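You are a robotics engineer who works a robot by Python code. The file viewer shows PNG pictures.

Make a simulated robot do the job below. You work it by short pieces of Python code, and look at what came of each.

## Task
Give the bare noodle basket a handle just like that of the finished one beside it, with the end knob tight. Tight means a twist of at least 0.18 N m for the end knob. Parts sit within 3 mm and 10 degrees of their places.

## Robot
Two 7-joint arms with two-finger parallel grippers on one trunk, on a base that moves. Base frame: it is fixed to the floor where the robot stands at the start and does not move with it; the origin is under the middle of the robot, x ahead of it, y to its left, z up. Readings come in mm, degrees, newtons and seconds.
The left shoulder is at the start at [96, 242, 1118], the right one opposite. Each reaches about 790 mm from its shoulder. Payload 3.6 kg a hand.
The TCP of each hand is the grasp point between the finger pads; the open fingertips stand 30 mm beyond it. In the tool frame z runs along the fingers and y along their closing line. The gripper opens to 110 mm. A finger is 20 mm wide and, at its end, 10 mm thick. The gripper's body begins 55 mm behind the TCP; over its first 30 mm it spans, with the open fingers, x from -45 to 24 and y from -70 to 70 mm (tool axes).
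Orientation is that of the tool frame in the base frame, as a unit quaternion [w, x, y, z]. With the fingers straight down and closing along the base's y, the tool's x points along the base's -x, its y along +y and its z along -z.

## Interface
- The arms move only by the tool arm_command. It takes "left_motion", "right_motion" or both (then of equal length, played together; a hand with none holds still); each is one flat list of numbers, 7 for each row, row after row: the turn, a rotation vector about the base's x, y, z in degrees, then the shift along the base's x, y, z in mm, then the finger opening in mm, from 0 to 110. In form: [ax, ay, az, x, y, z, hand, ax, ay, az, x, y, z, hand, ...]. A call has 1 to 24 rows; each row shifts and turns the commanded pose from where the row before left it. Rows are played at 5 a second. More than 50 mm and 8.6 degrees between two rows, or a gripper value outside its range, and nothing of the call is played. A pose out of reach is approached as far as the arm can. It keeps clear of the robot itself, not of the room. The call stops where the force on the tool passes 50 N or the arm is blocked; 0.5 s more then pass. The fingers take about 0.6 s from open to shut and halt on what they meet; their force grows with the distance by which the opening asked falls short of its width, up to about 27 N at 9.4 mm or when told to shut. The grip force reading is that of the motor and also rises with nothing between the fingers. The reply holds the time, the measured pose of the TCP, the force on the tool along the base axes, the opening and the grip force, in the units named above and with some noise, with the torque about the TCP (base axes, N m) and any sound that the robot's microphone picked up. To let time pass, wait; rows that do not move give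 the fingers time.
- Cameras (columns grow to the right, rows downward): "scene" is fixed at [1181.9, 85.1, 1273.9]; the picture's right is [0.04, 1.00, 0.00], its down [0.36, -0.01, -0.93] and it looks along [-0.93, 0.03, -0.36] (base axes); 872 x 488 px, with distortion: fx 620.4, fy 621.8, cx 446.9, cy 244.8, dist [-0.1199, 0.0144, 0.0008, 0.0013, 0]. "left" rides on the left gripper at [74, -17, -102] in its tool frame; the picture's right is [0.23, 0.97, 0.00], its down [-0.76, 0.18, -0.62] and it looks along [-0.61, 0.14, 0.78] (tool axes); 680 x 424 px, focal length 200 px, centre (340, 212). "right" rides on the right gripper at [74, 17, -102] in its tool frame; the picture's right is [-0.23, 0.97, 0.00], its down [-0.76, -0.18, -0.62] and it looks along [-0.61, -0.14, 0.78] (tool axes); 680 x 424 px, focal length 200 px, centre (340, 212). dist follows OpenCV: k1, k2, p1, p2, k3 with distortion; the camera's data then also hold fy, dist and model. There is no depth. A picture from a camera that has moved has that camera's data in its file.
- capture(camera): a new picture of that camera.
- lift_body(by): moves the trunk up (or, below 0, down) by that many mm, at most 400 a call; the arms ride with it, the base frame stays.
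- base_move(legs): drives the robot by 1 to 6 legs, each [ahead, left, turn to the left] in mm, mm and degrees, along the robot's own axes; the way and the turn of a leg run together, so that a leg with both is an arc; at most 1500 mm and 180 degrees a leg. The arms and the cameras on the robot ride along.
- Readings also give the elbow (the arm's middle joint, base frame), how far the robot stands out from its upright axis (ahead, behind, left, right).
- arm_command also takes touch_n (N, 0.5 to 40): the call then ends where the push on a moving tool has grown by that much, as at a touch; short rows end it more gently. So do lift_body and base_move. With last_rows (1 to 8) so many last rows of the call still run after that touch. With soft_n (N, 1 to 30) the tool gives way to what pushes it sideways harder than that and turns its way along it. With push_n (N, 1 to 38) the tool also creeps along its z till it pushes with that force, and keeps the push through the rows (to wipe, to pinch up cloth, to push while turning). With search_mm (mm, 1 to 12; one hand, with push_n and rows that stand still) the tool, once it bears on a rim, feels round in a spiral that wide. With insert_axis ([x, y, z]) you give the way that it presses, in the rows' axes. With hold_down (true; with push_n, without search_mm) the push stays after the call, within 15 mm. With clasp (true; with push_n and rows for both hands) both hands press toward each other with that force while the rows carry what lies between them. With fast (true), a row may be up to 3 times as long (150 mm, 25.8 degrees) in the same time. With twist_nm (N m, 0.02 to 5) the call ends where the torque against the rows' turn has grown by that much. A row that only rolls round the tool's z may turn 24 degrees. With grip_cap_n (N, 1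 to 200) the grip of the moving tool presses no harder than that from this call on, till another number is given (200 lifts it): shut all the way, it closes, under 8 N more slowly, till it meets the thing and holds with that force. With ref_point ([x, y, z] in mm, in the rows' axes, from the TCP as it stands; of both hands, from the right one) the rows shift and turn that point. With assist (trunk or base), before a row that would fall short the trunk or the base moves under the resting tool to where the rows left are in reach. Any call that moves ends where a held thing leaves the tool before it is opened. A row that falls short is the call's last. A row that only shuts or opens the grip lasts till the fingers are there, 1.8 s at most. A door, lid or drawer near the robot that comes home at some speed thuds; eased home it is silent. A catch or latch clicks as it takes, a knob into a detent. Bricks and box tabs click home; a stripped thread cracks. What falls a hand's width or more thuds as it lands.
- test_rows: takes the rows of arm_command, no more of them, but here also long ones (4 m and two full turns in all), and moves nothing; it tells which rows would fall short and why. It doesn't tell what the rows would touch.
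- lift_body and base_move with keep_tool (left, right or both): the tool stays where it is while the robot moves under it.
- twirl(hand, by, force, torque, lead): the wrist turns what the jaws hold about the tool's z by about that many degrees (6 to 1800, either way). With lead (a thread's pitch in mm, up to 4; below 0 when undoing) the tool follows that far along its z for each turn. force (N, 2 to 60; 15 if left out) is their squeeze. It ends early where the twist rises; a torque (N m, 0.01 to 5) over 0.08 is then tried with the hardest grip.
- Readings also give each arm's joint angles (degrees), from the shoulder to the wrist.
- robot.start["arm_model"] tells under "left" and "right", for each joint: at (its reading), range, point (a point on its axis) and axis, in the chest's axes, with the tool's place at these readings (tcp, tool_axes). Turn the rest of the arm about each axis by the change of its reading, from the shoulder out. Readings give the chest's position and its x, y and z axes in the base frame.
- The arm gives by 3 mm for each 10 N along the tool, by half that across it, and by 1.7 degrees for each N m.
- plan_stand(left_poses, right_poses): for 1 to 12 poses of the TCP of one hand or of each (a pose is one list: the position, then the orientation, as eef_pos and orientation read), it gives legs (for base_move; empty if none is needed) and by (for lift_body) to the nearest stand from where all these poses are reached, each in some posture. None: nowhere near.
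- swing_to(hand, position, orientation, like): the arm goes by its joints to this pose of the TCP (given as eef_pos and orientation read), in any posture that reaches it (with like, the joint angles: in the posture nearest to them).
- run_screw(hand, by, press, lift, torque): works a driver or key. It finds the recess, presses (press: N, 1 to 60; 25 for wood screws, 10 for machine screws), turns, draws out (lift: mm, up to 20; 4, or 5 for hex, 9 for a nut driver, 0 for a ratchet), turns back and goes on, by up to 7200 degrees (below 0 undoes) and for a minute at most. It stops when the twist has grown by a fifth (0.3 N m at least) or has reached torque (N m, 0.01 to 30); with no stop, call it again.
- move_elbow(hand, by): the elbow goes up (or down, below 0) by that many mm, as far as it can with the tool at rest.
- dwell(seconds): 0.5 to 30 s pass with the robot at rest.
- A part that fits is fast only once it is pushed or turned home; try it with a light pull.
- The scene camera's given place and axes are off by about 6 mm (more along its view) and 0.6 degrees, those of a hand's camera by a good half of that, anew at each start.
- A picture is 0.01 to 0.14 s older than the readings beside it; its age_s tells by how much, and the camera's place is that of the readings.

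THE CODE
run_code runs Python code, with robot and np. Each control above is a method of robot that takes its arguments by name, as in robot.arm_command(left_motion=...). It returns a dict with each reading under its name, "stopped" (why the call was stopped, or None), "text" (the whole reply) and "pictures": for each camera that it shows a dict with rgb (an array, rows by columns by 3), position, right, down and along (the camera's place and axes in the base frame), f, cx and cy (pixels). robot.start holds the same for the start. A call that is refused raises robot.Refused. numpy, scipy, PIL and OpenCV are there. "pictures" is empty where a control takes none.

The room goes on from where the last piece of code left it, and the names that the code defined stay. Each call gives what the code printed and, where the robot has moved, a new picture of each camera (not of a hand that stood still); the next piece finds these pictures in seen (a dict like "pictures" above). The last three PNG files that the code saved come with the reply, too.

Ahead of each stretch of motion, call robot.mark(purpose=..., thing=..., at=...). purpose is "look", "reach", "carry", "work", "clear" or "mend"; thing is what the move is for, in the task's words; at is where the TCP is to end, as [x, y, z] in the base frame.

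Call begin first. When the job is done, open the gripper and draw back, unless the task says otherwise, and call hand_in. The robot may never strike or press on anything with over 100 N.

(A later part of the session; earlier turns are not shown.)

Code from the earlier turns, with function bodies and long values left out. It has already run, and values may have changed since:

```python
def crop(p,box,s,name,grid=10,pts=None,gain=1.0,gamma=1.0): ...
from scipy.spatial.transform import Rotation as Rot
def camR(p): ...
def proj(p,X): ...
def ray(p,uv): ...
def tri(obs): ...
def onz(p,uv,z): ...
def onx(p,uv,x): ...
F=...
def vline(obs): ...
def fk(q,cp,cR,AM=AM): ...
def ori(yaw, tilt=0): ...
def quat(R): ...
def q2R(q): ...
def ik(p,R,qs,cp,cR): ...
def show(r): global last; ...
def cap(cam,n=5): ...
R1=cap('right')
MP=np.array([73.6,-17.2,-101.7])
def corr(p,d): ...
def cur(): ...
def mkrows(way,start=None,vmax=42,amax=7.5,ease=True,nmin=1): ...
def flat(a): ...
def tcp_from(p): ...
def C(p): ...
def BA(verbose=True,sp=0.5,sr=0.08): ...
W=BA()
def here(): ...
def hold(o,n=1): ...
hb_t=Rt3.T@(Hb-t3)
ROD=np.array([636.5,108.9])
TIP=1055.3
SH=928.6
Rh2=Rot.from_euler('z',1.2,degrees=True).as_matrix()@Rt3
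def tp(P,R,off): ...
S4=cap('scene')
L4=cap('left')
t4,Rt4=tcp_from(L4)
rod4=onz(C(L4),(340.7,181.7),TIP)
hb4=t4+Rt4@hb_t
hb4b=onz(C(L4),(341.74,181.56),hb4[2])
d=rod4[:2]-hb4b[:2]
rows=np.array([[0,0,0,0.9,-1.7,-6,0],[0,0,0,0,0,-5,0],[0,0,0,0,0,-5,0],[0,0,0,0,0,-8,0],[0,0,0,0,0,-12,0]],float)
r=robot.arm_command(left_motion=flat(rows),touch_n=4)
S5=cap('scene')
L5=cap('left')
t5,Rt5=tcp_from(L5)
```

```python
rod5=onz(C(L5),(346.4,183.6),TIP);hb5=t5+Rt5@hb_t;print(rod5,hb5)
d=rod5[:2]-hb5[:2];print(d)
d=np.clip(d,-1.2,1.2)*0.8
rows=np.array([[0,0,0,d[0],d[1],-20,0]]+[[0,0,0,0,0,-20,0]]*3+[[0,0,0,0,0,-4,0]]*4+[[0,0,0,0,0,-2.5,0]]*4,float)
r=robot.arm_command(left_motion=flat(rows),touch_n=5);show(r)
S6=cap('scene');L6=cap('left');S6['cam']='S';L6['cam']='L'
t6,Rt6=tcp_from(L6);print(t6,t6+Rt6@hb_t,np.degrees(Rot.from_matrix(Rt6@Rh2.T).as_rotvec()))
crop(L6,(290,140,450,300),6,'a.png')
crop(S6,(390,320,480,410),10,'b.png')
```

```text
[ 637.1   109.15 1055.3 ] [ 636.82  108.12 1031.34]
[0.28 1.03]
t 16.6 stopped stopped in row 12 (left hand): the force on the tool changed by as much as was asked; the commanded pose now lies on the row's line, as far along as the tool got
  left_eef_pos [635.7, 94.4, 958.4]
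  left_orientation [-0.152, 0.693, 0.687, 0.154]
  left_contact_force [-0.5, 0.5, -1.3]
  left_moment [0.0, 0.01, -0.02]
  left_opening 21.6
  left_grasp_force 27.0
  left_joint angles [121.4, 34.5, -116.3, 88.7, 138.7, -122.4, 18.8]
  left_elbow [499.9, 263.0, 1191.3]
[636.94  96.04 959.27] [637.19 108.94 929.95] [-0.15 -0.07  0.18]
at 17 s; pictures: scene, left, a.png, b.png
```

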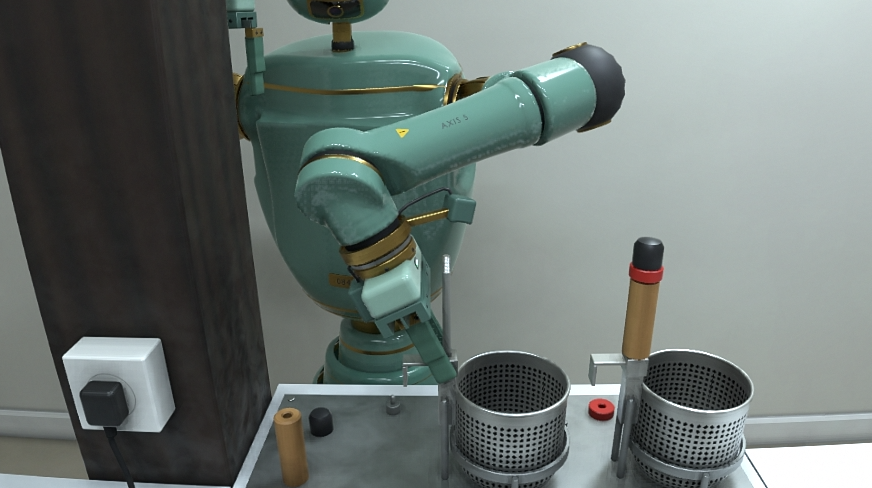

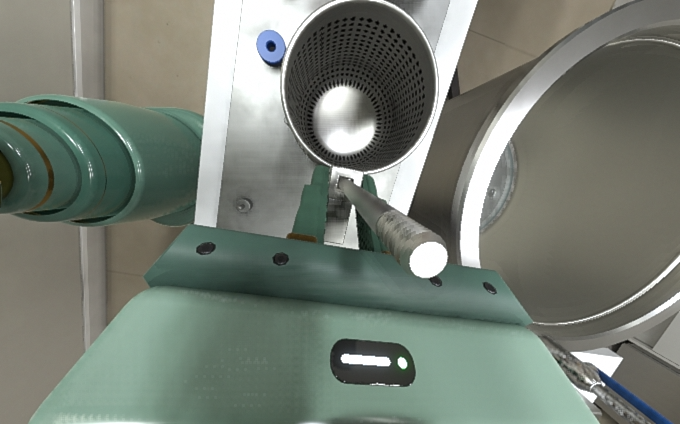

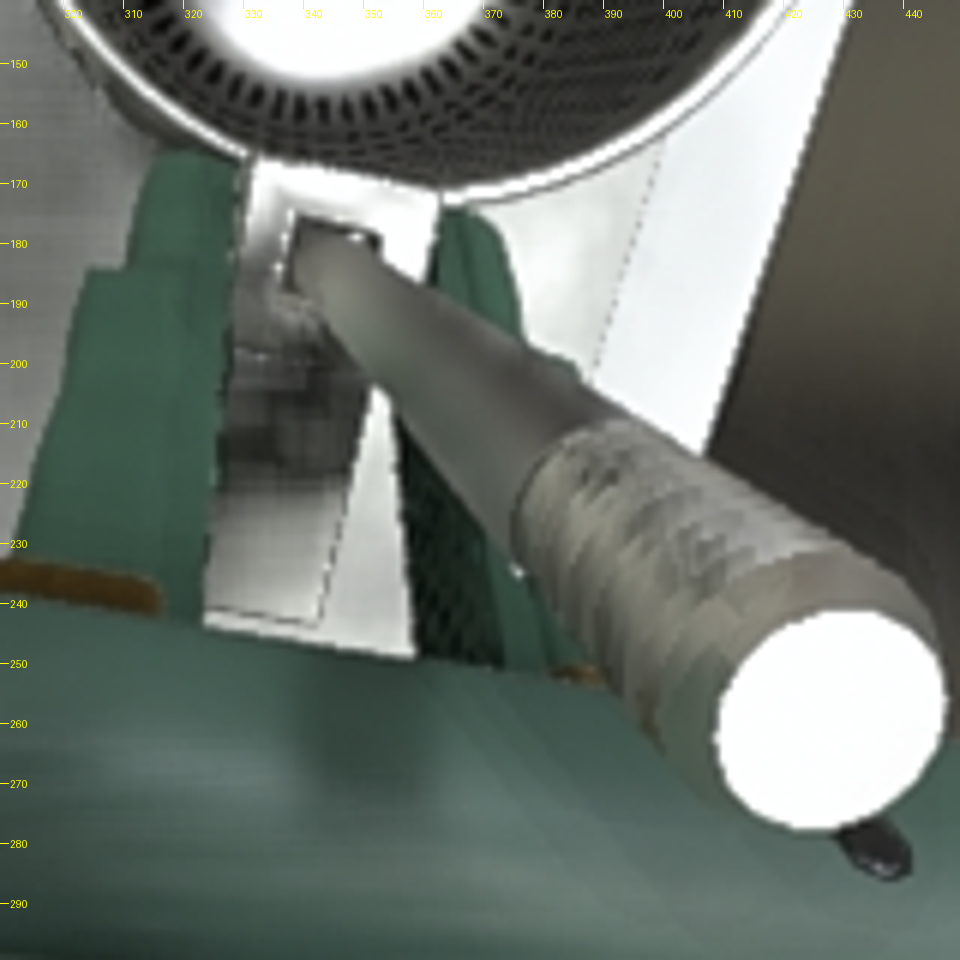

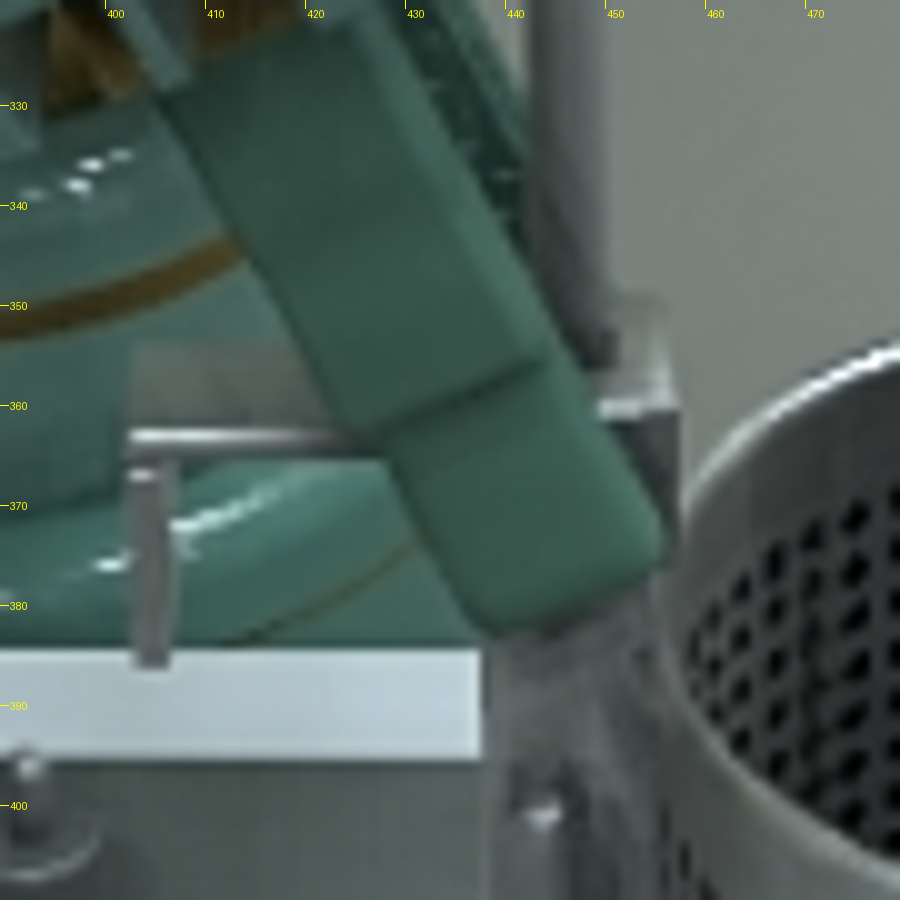

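```python
tip6=onz(C(L6),(428.2,259.3),TIP);print('tip',tip6)
F['rodtip']+=[(L4,(340.7,181.7)),(L5,(346.4,183.6)),(L6,(428.2,259.3))]
Rg=ori(-90,-10)
GW=W['griptop'].copy()
gg=tp(GW-[0,0,19],Rg,np.array([0,0,11.]))
preg=gg+[0,0,52]
s=(t6,Rt6,50)
way=[(t6+[0,-28,18],Rt6,50),(np.array([645,0,985.]),ori(-90,8),56),(preg,Rg,56)]
rows=mkrows(way,start=s,vmax=32,amax=7)
def trace(rows,s):
    p=np.array(s[0],float);R=s[1];out=[]
    for a in rows:
        R=Rot.from_rotvec(np.radians(a[:3])).as_matrix()@R;p=p+a[3:6];out.append((p.copy(),R))
    return out
for p,R in trace(rows,s): print(p,'cam',p+R@MP,'wrist',p-190*R[:,2])
print(robot.test_rows(left_motion=flat(rows))['text'])
```

```text
tip [ 636.81  109.34 1055.3 ]
[636.94  80.07 971.73] cam [ 619.9   104.13 1094.96] wrist [ 636.22    0.05 1144.05]
[637.49  56.2  979.58] cam [ 620.44   86.5  1101.43] wrist [ 636.92  -14.92 1155.77]
[641.56  26.2  983.62] cam [ 624.46   71.34 1100.78] wrist [ 641.32  -22.49 1167.28]
[645.15  -2.21 984.9 ] cam [ 627.95   57.78 1095.18] wrist [ 645.15  -26.5  1173.34]
[646.6  -25.03 972.7 ] cam [ 629.4    48.19 1074.67] wrist [ 646.6   -25.73 1162.7 ]
[647.42 -42.15 950.55] cam [ 630.22   41.37 1044.27] wrist [ 647.42  -22.9  1139.58]
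[647.61 -52.65 931.57] cam [ 630.41   37.5  1018.95] wrist [ 647.61  -19.65 1118.68]
every row is in reach
at 17 s; pictures: scene
```

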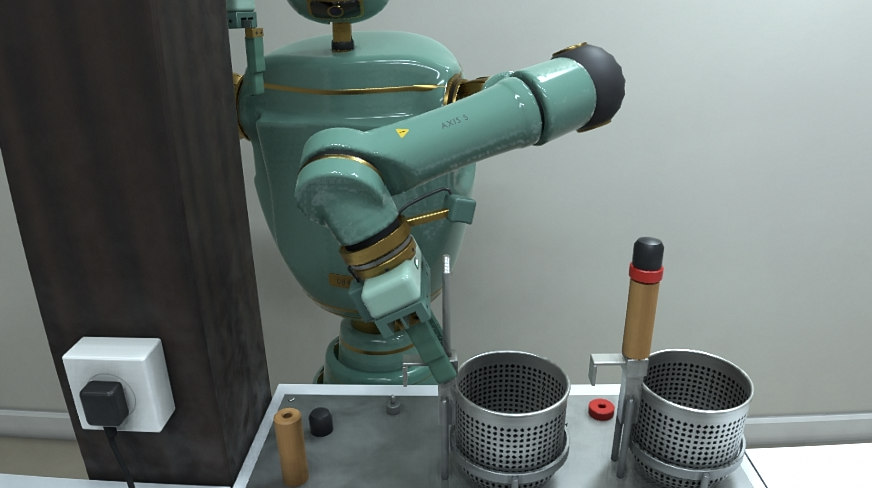

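```python
robot.mark(purpose='clear',thing='hook',at=(t6+[0,-28,18]).round(1).tolist())
r=robot.arm_command(left_motion=flat(np.vstack([hold(50),rows[:2]])));print(r['stopped'],r['left_contact_force'])
if r['stopped'] is None:
    robot.mark(purpose='reach',thing='wooden grip of the handle',at=gg.round(1).tolist())
    r=robot.arm_command(left_motion=flat(rows[2:]))
show(r)
S7=cap('scene');L7=cap('left');S7['cam']='S';L7['cam']='L'
t7,Rt7=tcp_from(L7);print(t7,preg,np.degrees(Rot.from_matrix(Rt7@Rg.T).as_rotvec()))
crop(L7,(280,110,400,240),8,'a.png',pts=proj(C(L7),[GW]))
crop(S7,(390,335,480,410),10,'b.png')
```

```text
None [0.4, 0.3, 0.6]
t 19.9 stopped None
  left_eef_pos [646.4, -54.1, 931.1]
  left_orientation [0.059, 0.705, 0.704, -0.06]
  left_contact_force [-0.2, -1.0, -0.3]
  left_moment [-0.03, 0.01, 0.06]
  left_opening 55.9
  left_grasp_force 0.0
  left_joint angles [106.2, 30.3, -95.8, 80.4, 125.6, -93.1, 5.0]
  left_elbow [508.6, 233.2, 1132.9]
[648.44 -53.34 931.86] [647.61 -52.65 931.57] [ 0.3  -0.01 -0.18]
at 20 s; pictures: scene, left, a.png, b.png
```

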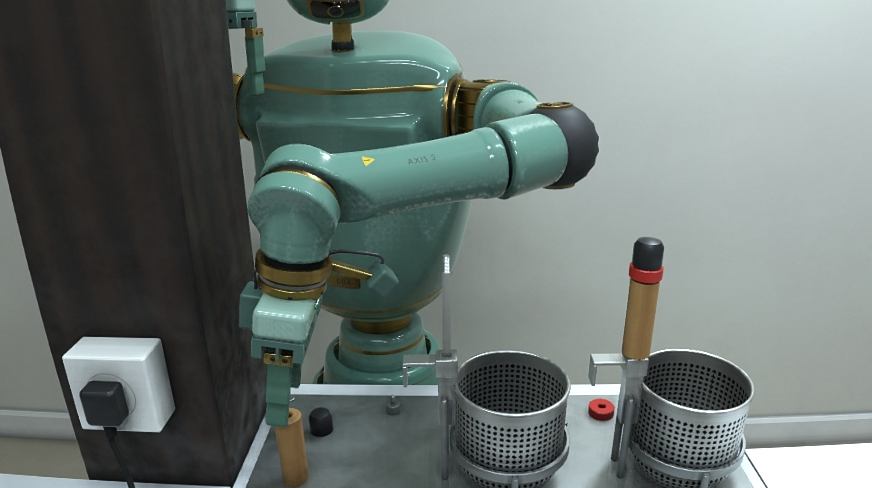

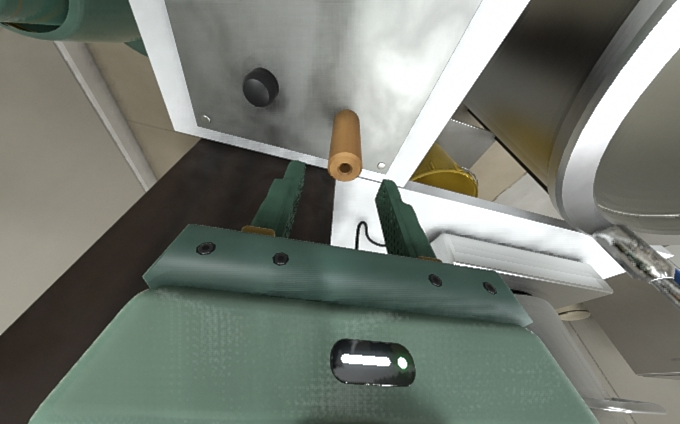

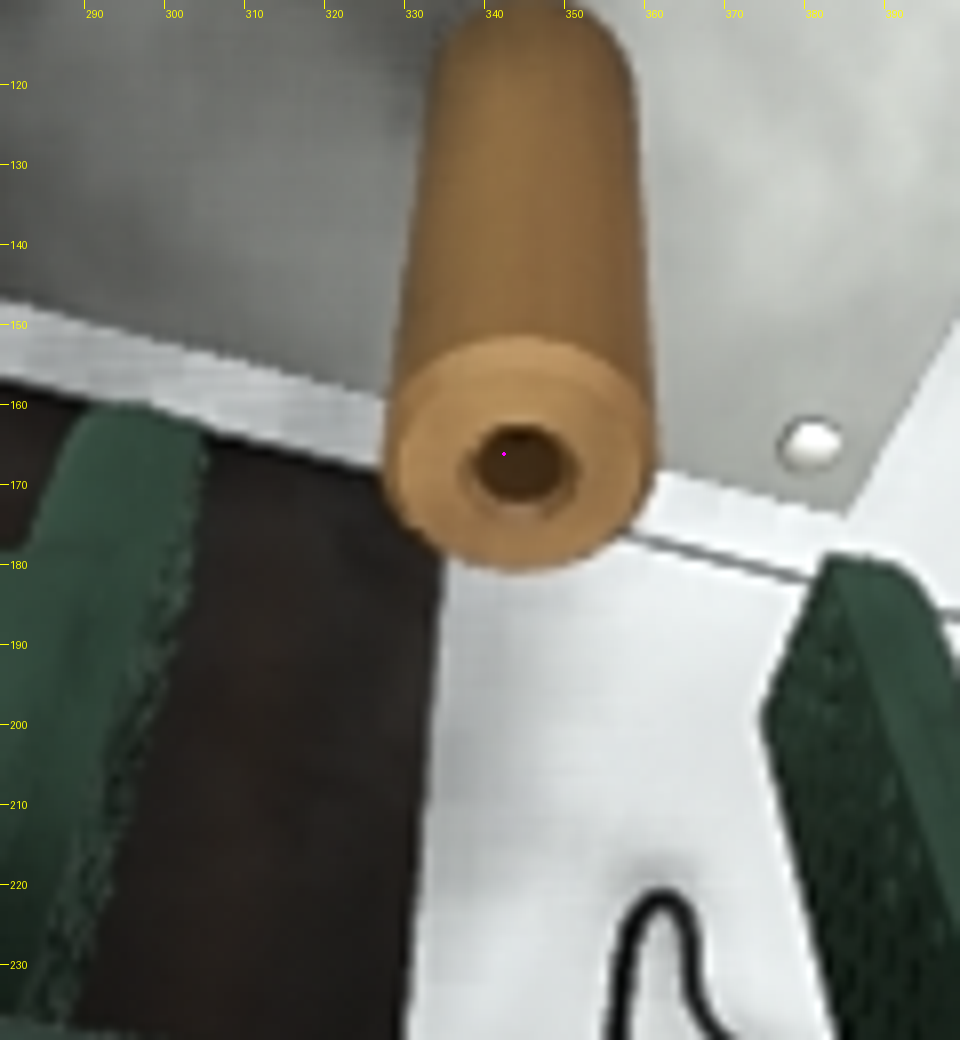

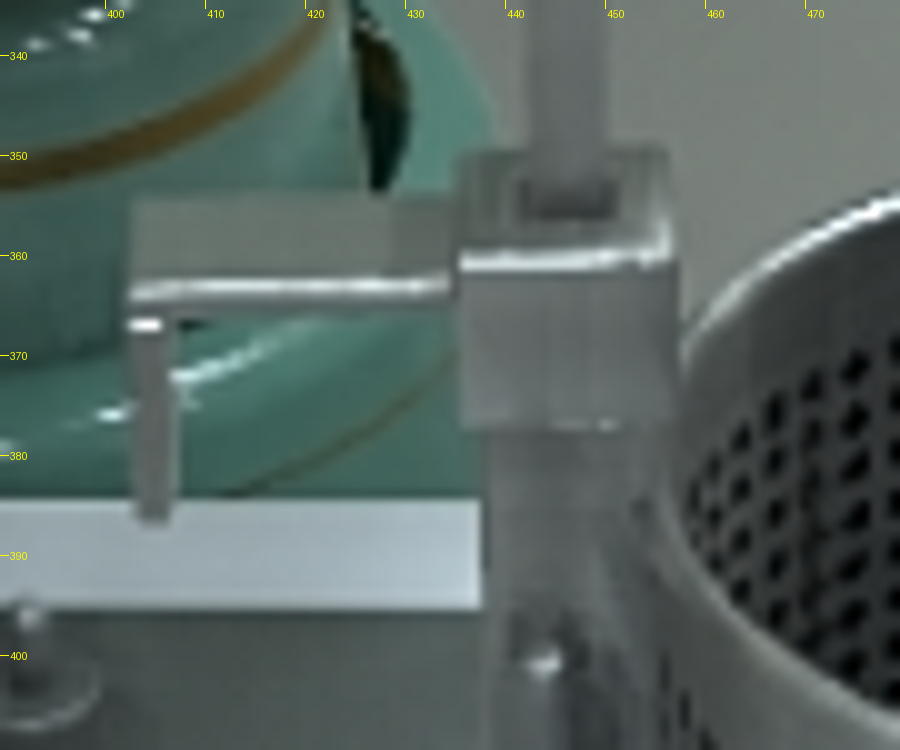

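```python
crop(L7,(165,55,295,145),9,'a.png',gamma=0.7)
crop(L5,(255,10,325,105),10,'b.png')
crop(L4,(260,20,330,115),10,'c.png')
```

```text
at 20 s; pictures: a.png, b.png, c.png
```

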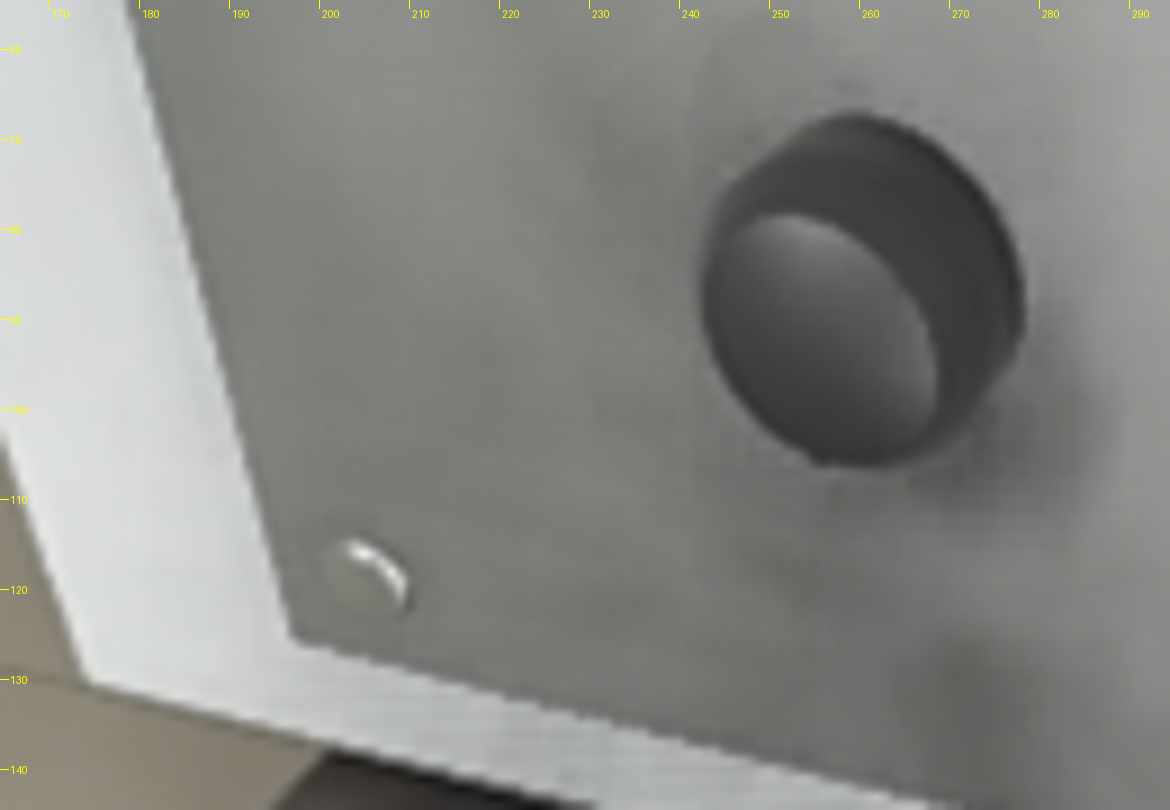

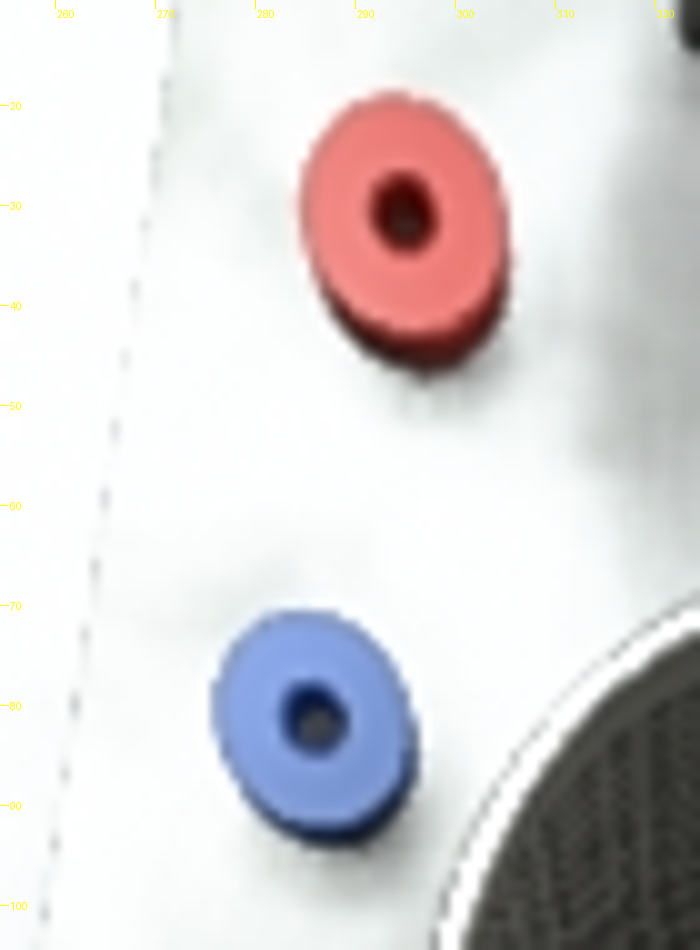

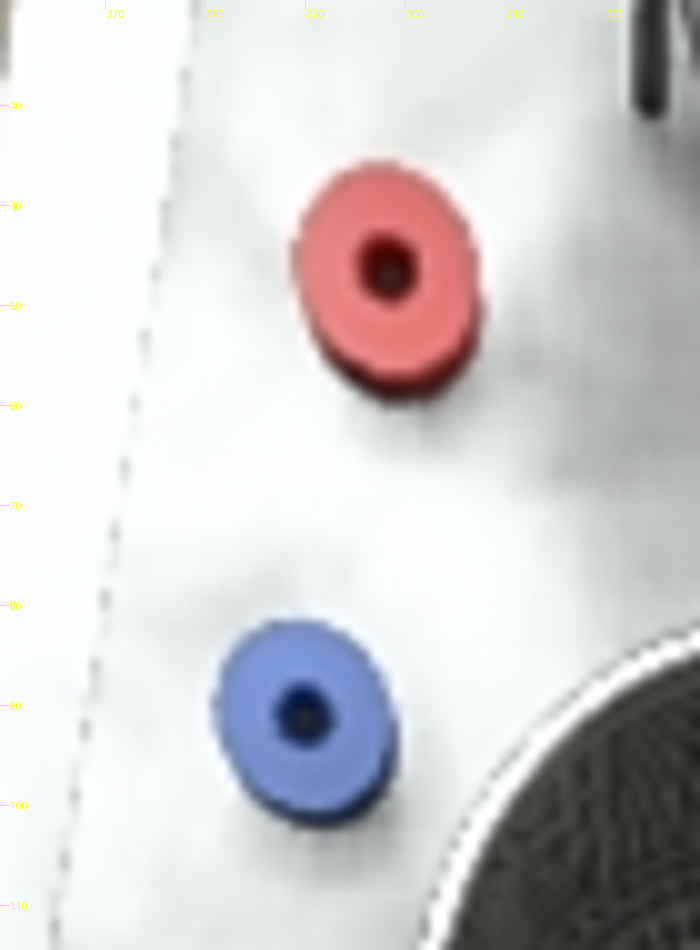

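```python
F['griptop']+=[(L7,(344.4,168.3))]
F['tabcorner']+=[(L7,(174.1,130.4))];F['platecorner']+=[(L7,(196.9,125.7))]
F['knobtop']=[o for o in F['knobtop'] if o[0] is not R1]+[(L7,(255.8,92.2))]
F['red']+=[(L5,(294.8,30.7)),(L4,(298.2,46.2))];F['blue']+=[(L5,(285.8,81.2)),(L4,(289.9,90.9))]
W=BA()
print([onz(C(L7),uv,W['griptop'][2]-1.5) for uv in [(327.3,167.5),(361.7,167.5),(344.4,151.6)]])
```

```text
{'S': array([ 4.67, -0.37,  8.27, -0.08, -0.03,  0.23]), 'L': array([-1.09, -0.4 ,  1.06,  0.  , -0.1 ,  0.02]), 'R': array([ 3.66, -1.73,  0.49, -0.26,  0.03, -0.24])} [1.57 2.01 1.8  0.16 0.14 0.12 0.38 0.35 0.58 0.09 0.09 0.11 1.38 1.39 1.27 0.14 0.15 0.12]
[[-0.22  0.01  0.07 -0.01 -0.07 -0.01]
 [ 0.56  0.86 -0.3  -0.1   0.04  0.01]
 [-0.15 -0.35  0.11  0.05 -0.01 -0.  ]
 [ 0.42 -0.11 -0.06 -0.01  0.07 -0.02]
 [-0.35 -0.38 -0.04  0.03 -0.01 -0.01]
 [ 0.31  0.49 -0.04 -0.02  0.03  0.02]
 [-0.   -0.08 -0.09  0.02 -0.01 -0.01]
 [-0.27  0.25  0.01 -0.02 -0.03 -0.02]
 [-0.02  0.06 -0.01 -0.   -0.    0.  ]]
tabcorner [ 458.53 -114.03  801.05] [0.62 0.62 0.96] [[0.1, 0.1], [0.2, 0.3], [-0.4, -0.2], [0.2, 0.0], [0.1, -0.2], [0.1, 0.0]]
platecorner [488.85 -99.23 804.47] [0.6  0.59 0.93] [[0.4, 0.2], [-0.2, -0.3], [-0.4, -0.1], [-0.3, 0.2], [0.3, 0.2], [0.1, -0.1]]
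screw1 [501.01 -88.34 804.93] [0.62 0.61 0.95] [[-0.3, -0.2], [-0.1, -0.1], [0.2, 0.0], [0.1, -0.1], [0.1, 0.0]]
griptop [648.86 -55.06 888.4 ] [0.55 0.57 0.79] [[-0.2, -0.1], [-0.3, 0.1], [0.0, 0.2], [-0.0, 0.1], [-0.0, -0.2]]
hookhole [529.59  45.02 836.5 ] [0.5  0.42 0.77] [[0.2, 0.3], [-0.1, 0.1], [0.3, -0.1], [0.0, 0.2], [0.1, 0.2], [-0.4, 0.2]]
red [546.99 302.16 816.07] [0.66 0.65 0.93] [[-0.5, 0.1], [0.1, 0.1], [0.3, 0.1], [0.3, 0.2], [-0.2, 0.1], [-0.0, -0.2], [-0.1, -0.0]]
blue [542.97 231.03 816.12] [0.6  0.57 0.94] [[-0.3, 0.1], [0.3, 0.1], [0.4, 0.1], [-0.2, -0.1], [-0.1, 0.2], [-0.1, 0.1]]
knobtop [564.79 -39.07 829.73] [0.59 0.52 0.93] [[-0.2, 0.2], [0.2, 0.2], [0.4, 0.2], [-0.3, 0.1]]
finknob [ 644.44  298.13 1069.7 ] [0.9  0.69 0.74] [[0.1, -0.1], [0.0, 0.1], [-0.1, -0.1]]
screw2 [523.89 427.85 804.93] [1.04 1.2  0.99] [[0.0, -0.3], [-0.0, 0.2], [-0.1, 0.0]]
tabcorner2 [483.69 456.87 801.06] [1.02 1.33 0.99] [[-0.1, 0.3], [0.3, 0.1], [-0.1, -0.2]]
platecorner2 [512.01 439.   804.46] [1.04 1.23 0.97] [[-0.1, -0.1], [0.0, -0.2], [-0.1, 0.4]]
rodtip [ 637.09  109.23 1055.41] [0.45 0.36 0.67] [[0.1, 0.0], [0.1, -0.1], [-0.1, 0.1], [0.0, -0.0], [-0.0, 0.0]]
shoulder [637.67 108.95 928.68] [0.71 0.45 0.67] [[0.1, 0.2], [-0.1, 0.0], [0.0, -0.3]]
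hookarm1 [519.36   2.13 832.94] [0.53 0.49 0.89] [[0.3, 0.1], [0.1, -0.1], [0.2, -0.1], [-0.7, -0.6], [0.5, 0.1]]
hookarm2 [536.07   1.18 832.84] [0.56 0.48 0.87] [[-0.2, -0.1], [-0.2, -0.3], [0.4, 1.6], [-0.1, 0.1], [-0.3, -0.1]]
blk_mp [519.26  55.86 836.44] [0.53 0.46 0.78] [[0.3, -0.3], [-0.1, -0.1], [-0.4, -0.3]]
blk_pp [540.64  55.42 836.42] [0.52 0.46 0.78] [[0.1, 0.4], [0.2, -0.2], [0.5, -0.2]]
blk_pm [540.08  33.86 836.42] [0.56 0.48 0.78] [[0.1, -0.1], [-0.2, -0.1]]
sh_mp [628.83 117.39 928.46] [0.58 0.4  0.66] [[0.2, -0.1], [-0.5, -0.1], [-0.5, -0.0], [0.3, -0.6]]
sh_mm [628.79 100.87 928.62] [0.57 0.38 0.66] [[-0.1, -0.0], [-0.2, 0.3], [0.1, 0.0], [0.1, 0.1]]
sh_pm [645.71 100.77 928.65] [0.62 0.41 0.66] [[0.0, 0.2], [0.5, 0.0], [-0.1, -0.3]]
pin [622.9  106.45 904.39] [1.26 0.65 1.52] [[-0.1, -0.0], [-0.0, 0.2], [0.2, 0.3]]
known [[0.8, -0.7], [-0.2, -0.3], [-0.4, 0.5], [1.9, -0.3], [-1.0, -0.4], [-1.0, 0.5], [0.2, -0.1], [0.5, -1.5]]
[array([635.88, -58.93, 886.9 ]), array([662.1 , -52.24, 886.9 ]), array([645.67, -42.01, 886.9 ])]
at 20 s; pictures: none, as the robot has not moved
```

```python
GW=W['griptop'].copy();ROD=np.array([637.1,109.2]);TIP=1055.4
gg=tp(GW-[0,0,19],Rg,np.array([0,0,11.]))
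s=((t7+preg)/2,Rg,56)
rows=np.vstack([mkrows([(gg,Rg,42)],start=s,vmax=22),hold(0)])
robot.mark(purpose='reach',thing='wooden grip of the handle',at=gg.round(1).tolist())
r=robot.arm_command(left_motion=flat(rows));show(r)
S8=cap('scene');L8=cap('left');S8['cam']='S';L8['cam']='L'
t8,Rt8=tcp_from(L8);print(t8,gg,np.degrees(Rot.from_matrix(Rt8@Rg.T).as_rotvec()))
def circ(c,r,R=np.eye(3),n=24): return np.array([np.array(c)+R@[r*np.cos(a),r*np.sin(a),0] for a in np.linspace(0,2*np.pi,n,endpoint=False)])
crop(L8,(295,125,395,250),8,'a.png',pts=proj(C(L8),np.vstack([[GW],circ(GW-[0,0,1.5],13.5),circ([*GW[:2],806],13.5)])))
crop(S8,(255,400,335,488),10,'b.png')
```

```text
t 21.4 stopped None
  left_eef_pos [649.0, -53.3, 878.7]
  left_orientation [0.06, 0.705, 0.704, -0.058]
  left_contact_force [-0.2, -0.3, 0.1]
  left_moment [-0.06, 0.02, 0.0]
  left_opening 27.2
  left_grasp_force 27.4
  left_joint angles [100.1, 29.9, -95.9, 79.4, 118.8, -87.9, 2.5]
  left_elbow [510.8, 231.8, 1104.3]
[649.27 -52.47 878.26] [648.86 -53.15 880.23] [ 0.26 -0.16 -0.11]
at 21 s; pictures: scene, left, a.png, b.png
```

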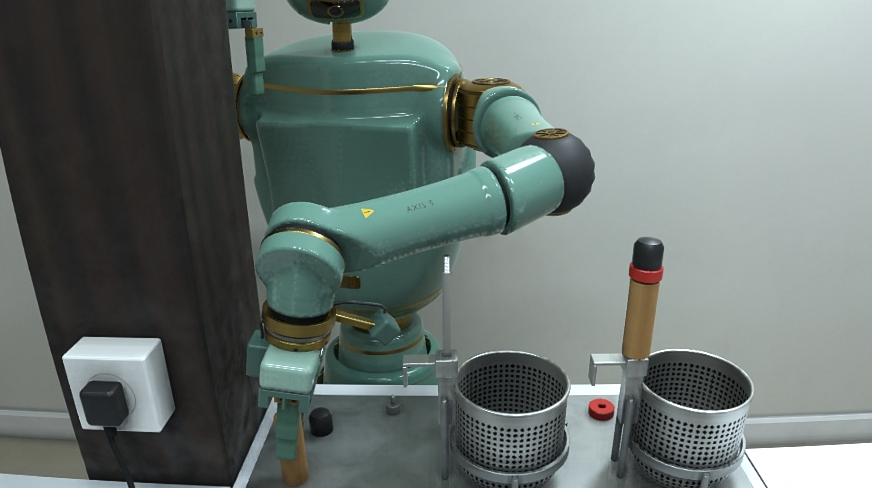

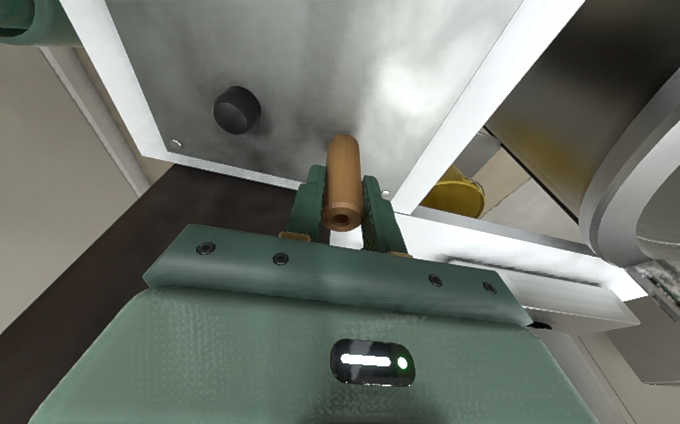

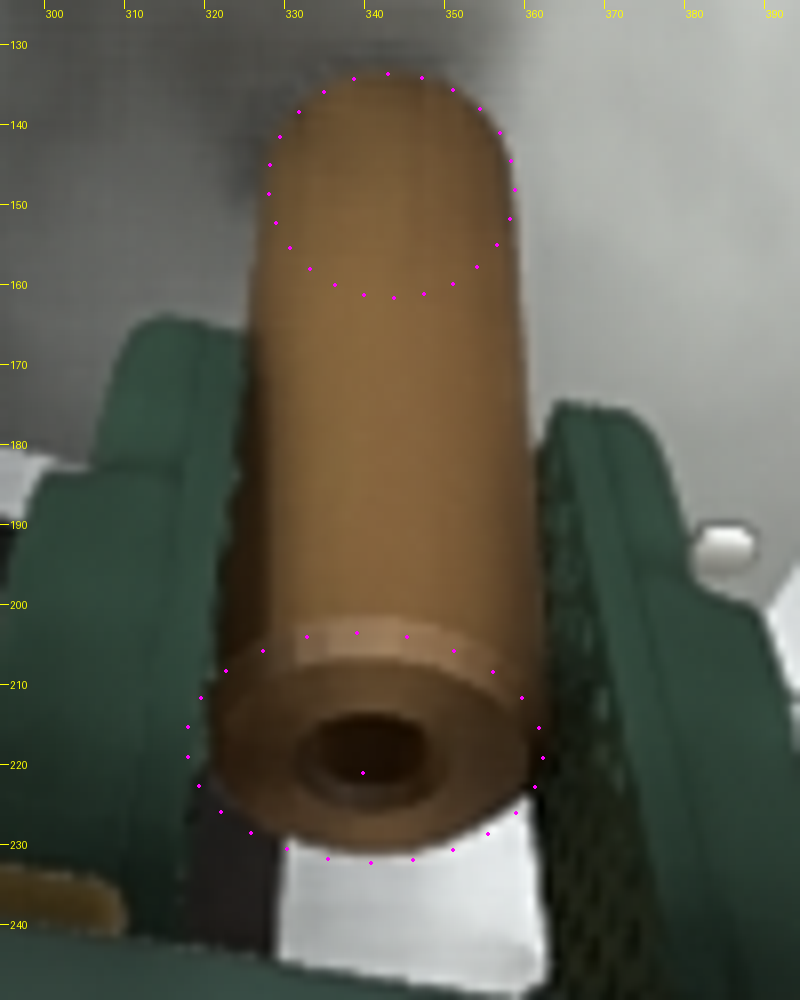

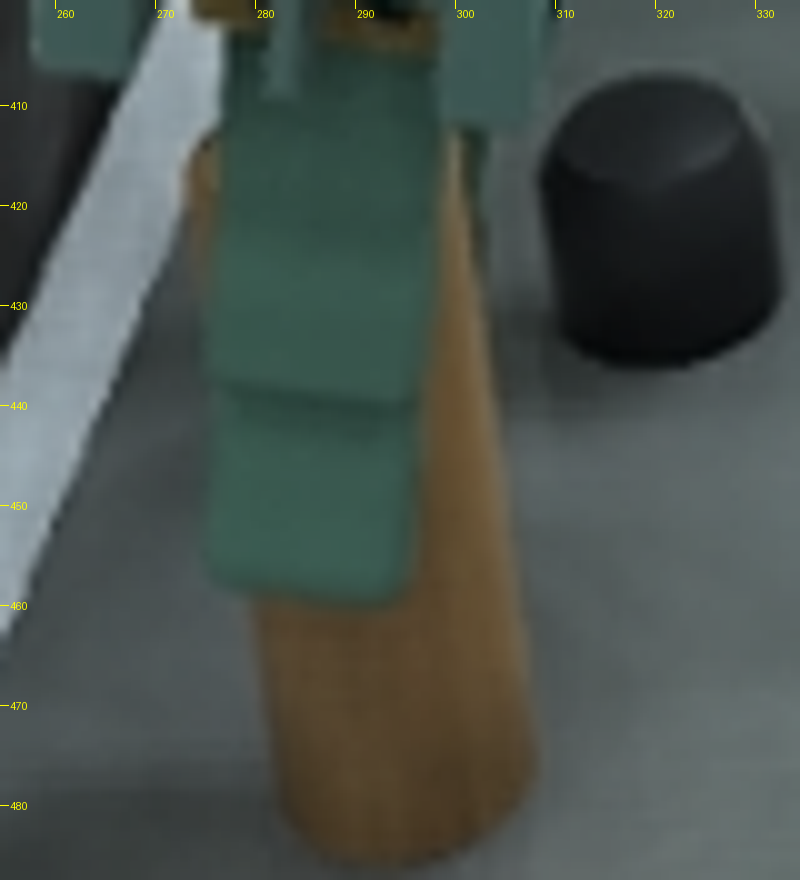

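```python
Gb=np.array([649.1,-55.1,804.5]);gb_t=Rt8.T@(Gb-t8);gax_t=Rt8.T@np.array([0,0,1.]);print(gb_t)
way=[(tp(Gb+[0,0,70],Rt8,gb_t),Rt8,0),(tp([645,-15,1020],Rt8,gb_t),Rt8,0),(tp([639,62,1074],Rt8,gb_t),Rt8,0),(tp([*ROD,1066],Rt8,gb_t),Rt8,0)]
rows=mkrows(way,start=(t8,Rt8,0),vmax=36)
for p,R in trace(rows,(t8,Rt8)): print(p+R@gb_t,'cam',p+R@MP)
tr=robot.test_rows(left_motion=flat(rows))['text'];print(tr)
if tr.startswith('every row'):
    robot.mark(purpose='carry',thing='wooden grip of the handle',at=tp([*ROD,948],Rt8,gb_t).round(1).tolist())
    r=robot.arm_command(left_motion=flat(rows));show(r)
    S9=cap('scene');L9=cap('left');S9['cam']='S';L9['cam']='L'
    t9,Rt9=tcp_from(L9);gb9=t9+Rt9@gb_t;print(t9,gb9,np.degrees(Rot.from_matrix(Rt9@Rt8.T).as_rotvec()))
    rodpts=[[*ROD,z] for z in range(950,1056,15)]
    crop(L9,(305,75,385,195),9,'a.png',pts=proj(C(L9),np.vstack([rodpts,circ(gb9+[0,0,1.5],13.5)])))
    crop(S9,(410,185,485,290),10,'b.png',pts=proj(C(S9),np.vstack([rodpts,circ(gb9+[0,0,1.5],13.5)])))
```

```text
[ 9.89 -0.36 73.14]
[649.1  -55.1  823.38] cam [632.    37.3  984.88]
[649.1  -55.1  848.45] cam [ 632.     37.3  1009.95]
[649.1  -55.06 878.22] cam [ 632.     37.34 1039.72]
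[648.74 -51.81 912.97] cam [ 631.64   40.59 1074.47]
[647.84 -43.37 950.93] cam [ 630.74   49.03 1112.43]
[646.54 -30.75 987.74] cam [ 629.44   61.65 1149.24]
[ 645.07  -15.75 1018.72] cam [ 627.97   76.65 1180.22]
[ 643.01    7.01 1046.23] cam [ 625.91   99.41 1207.73]
[ 640.55   37.66 1067.67] cam [ 623.45  130.06 1229.17]
[ 638.8    65.83 1073.97] cam [ 621.7   158.23 1235.47]
[ 637.75   90.01 1071.6 ] cam [ 620.65  182.41 1233.1 ]
[ 637.1  109.2 1066. ] cam [ 620.   201.6 1227.5]
every row is in reach
t 24.3 stopped None
  left_eef_pos [637.3, 109.9, 1140.1]
  left_orientation [0.06, 0.706, 0.704, -0.059]
  left_contact_force [0.1, -0.3, 0.0]
  left_moment [0.01, 0.0, -0.01]
  left_opening 27.2
  left_grasp_force 26.9
  left_joint angles [132.5, 49.7, -95.9, 83.5, 158.2, -126.2, 9.8]
  left_elbow [451.8, 342.0, 1225.5]
[ 638.17  111.24 1139.26] [ 638.09  108.71 1065.5 ] [ 0.08 -0.07 -0.  ]
at 24 s; pictures: scene, left, a.png, b.png
```

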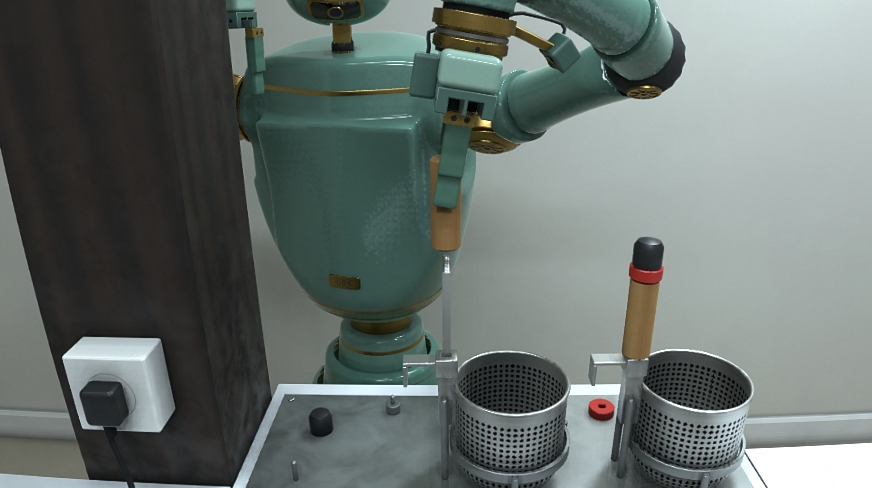

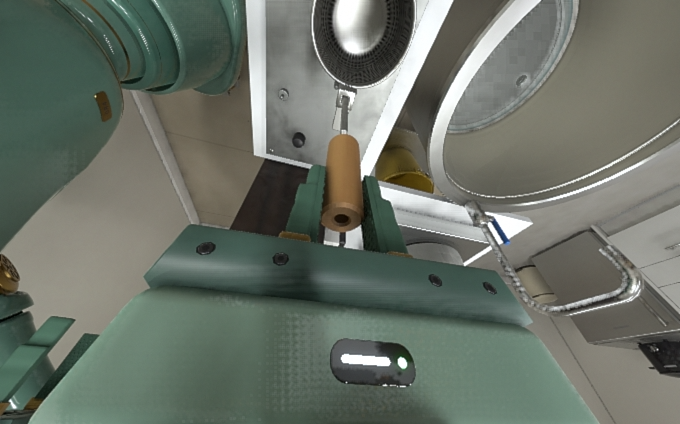

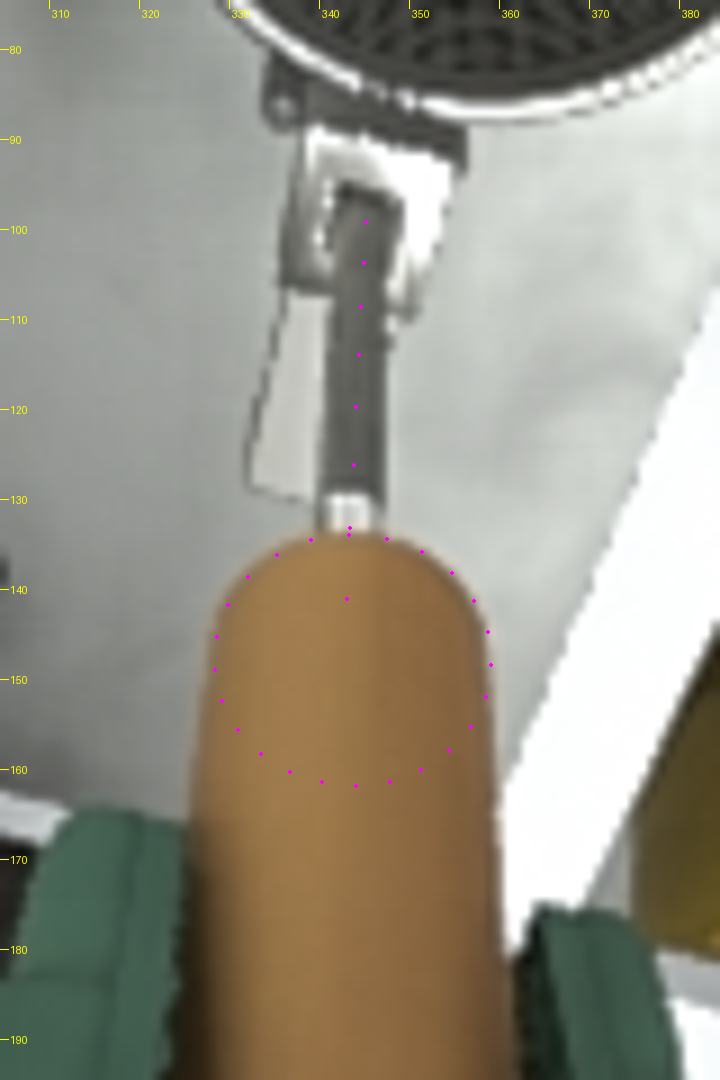

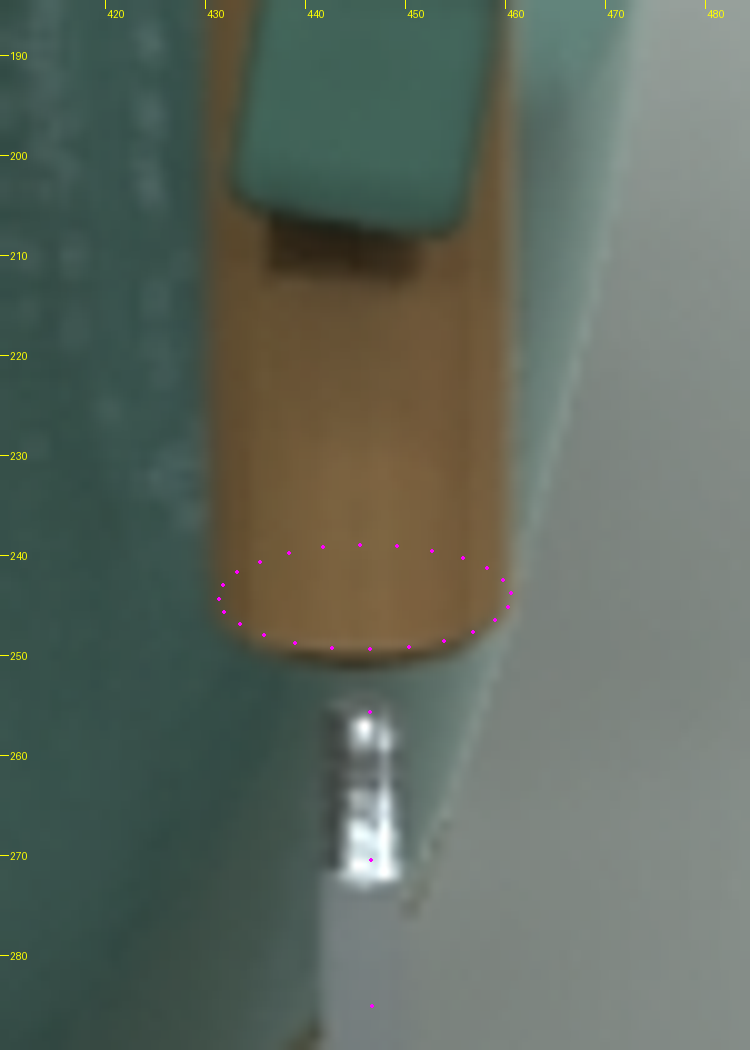

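```python
rows=np.array([[0,0,0,-0.3,-0.2,-5,0],[0,0,0,0,0,-4,0],[0,0,0,0,0,-4,0],[0,0,0,0,0,-5,0]]+[[0,0,0,0,0,-23,0]]*4+[[0,0,0,0,0,-3,0]]*4,float)
r=robot.arm_command(left_motion=flat(rows),touch_n=5);show(r)
S10=cap('scene');L10=cap('left');S10['cam']='S';L10['cam']='L'
t10,Rt10=tcp_from(L10);print(t10,t10+Rt10@gb_t,np.degrees(Rot.from_matrix(Rt10@Rt8.T).as_rotvec()))
crop(L10,(295,110,395,260),6,'a.png')
crop(S10,(395,240,485,400),6,'b.png')
```

```text
t 30.2 stopped stopped in row 12 (left hand): the force on the tool changed by as much as was asked; the commanded pose now lies on the row's line, as far along as the tool got
  left_eef_pos [636.1, 110.1, 1023.7]
  left_orientation [0.06, 0.705, 0.704, -0.057]
  left_contact_force [0.6, 0.3, -0.4]
  left_moment [0.01, -0.03, 0.0]
  left_opening 27.2
  left_grasp_force 26.7
  left_joint angles [116.5, 56.0, -93.3, 95.2, 138.9, -109.1, 2.8]
  left_elbow [459.4, 366.8, 1169.9]
[ 635.22  111.29 1025.03] [635.12 108.7  951.26] [ 0.03 -0.05  0.06]
at 30 s; pictures: scene, left, a.png, b.png
```

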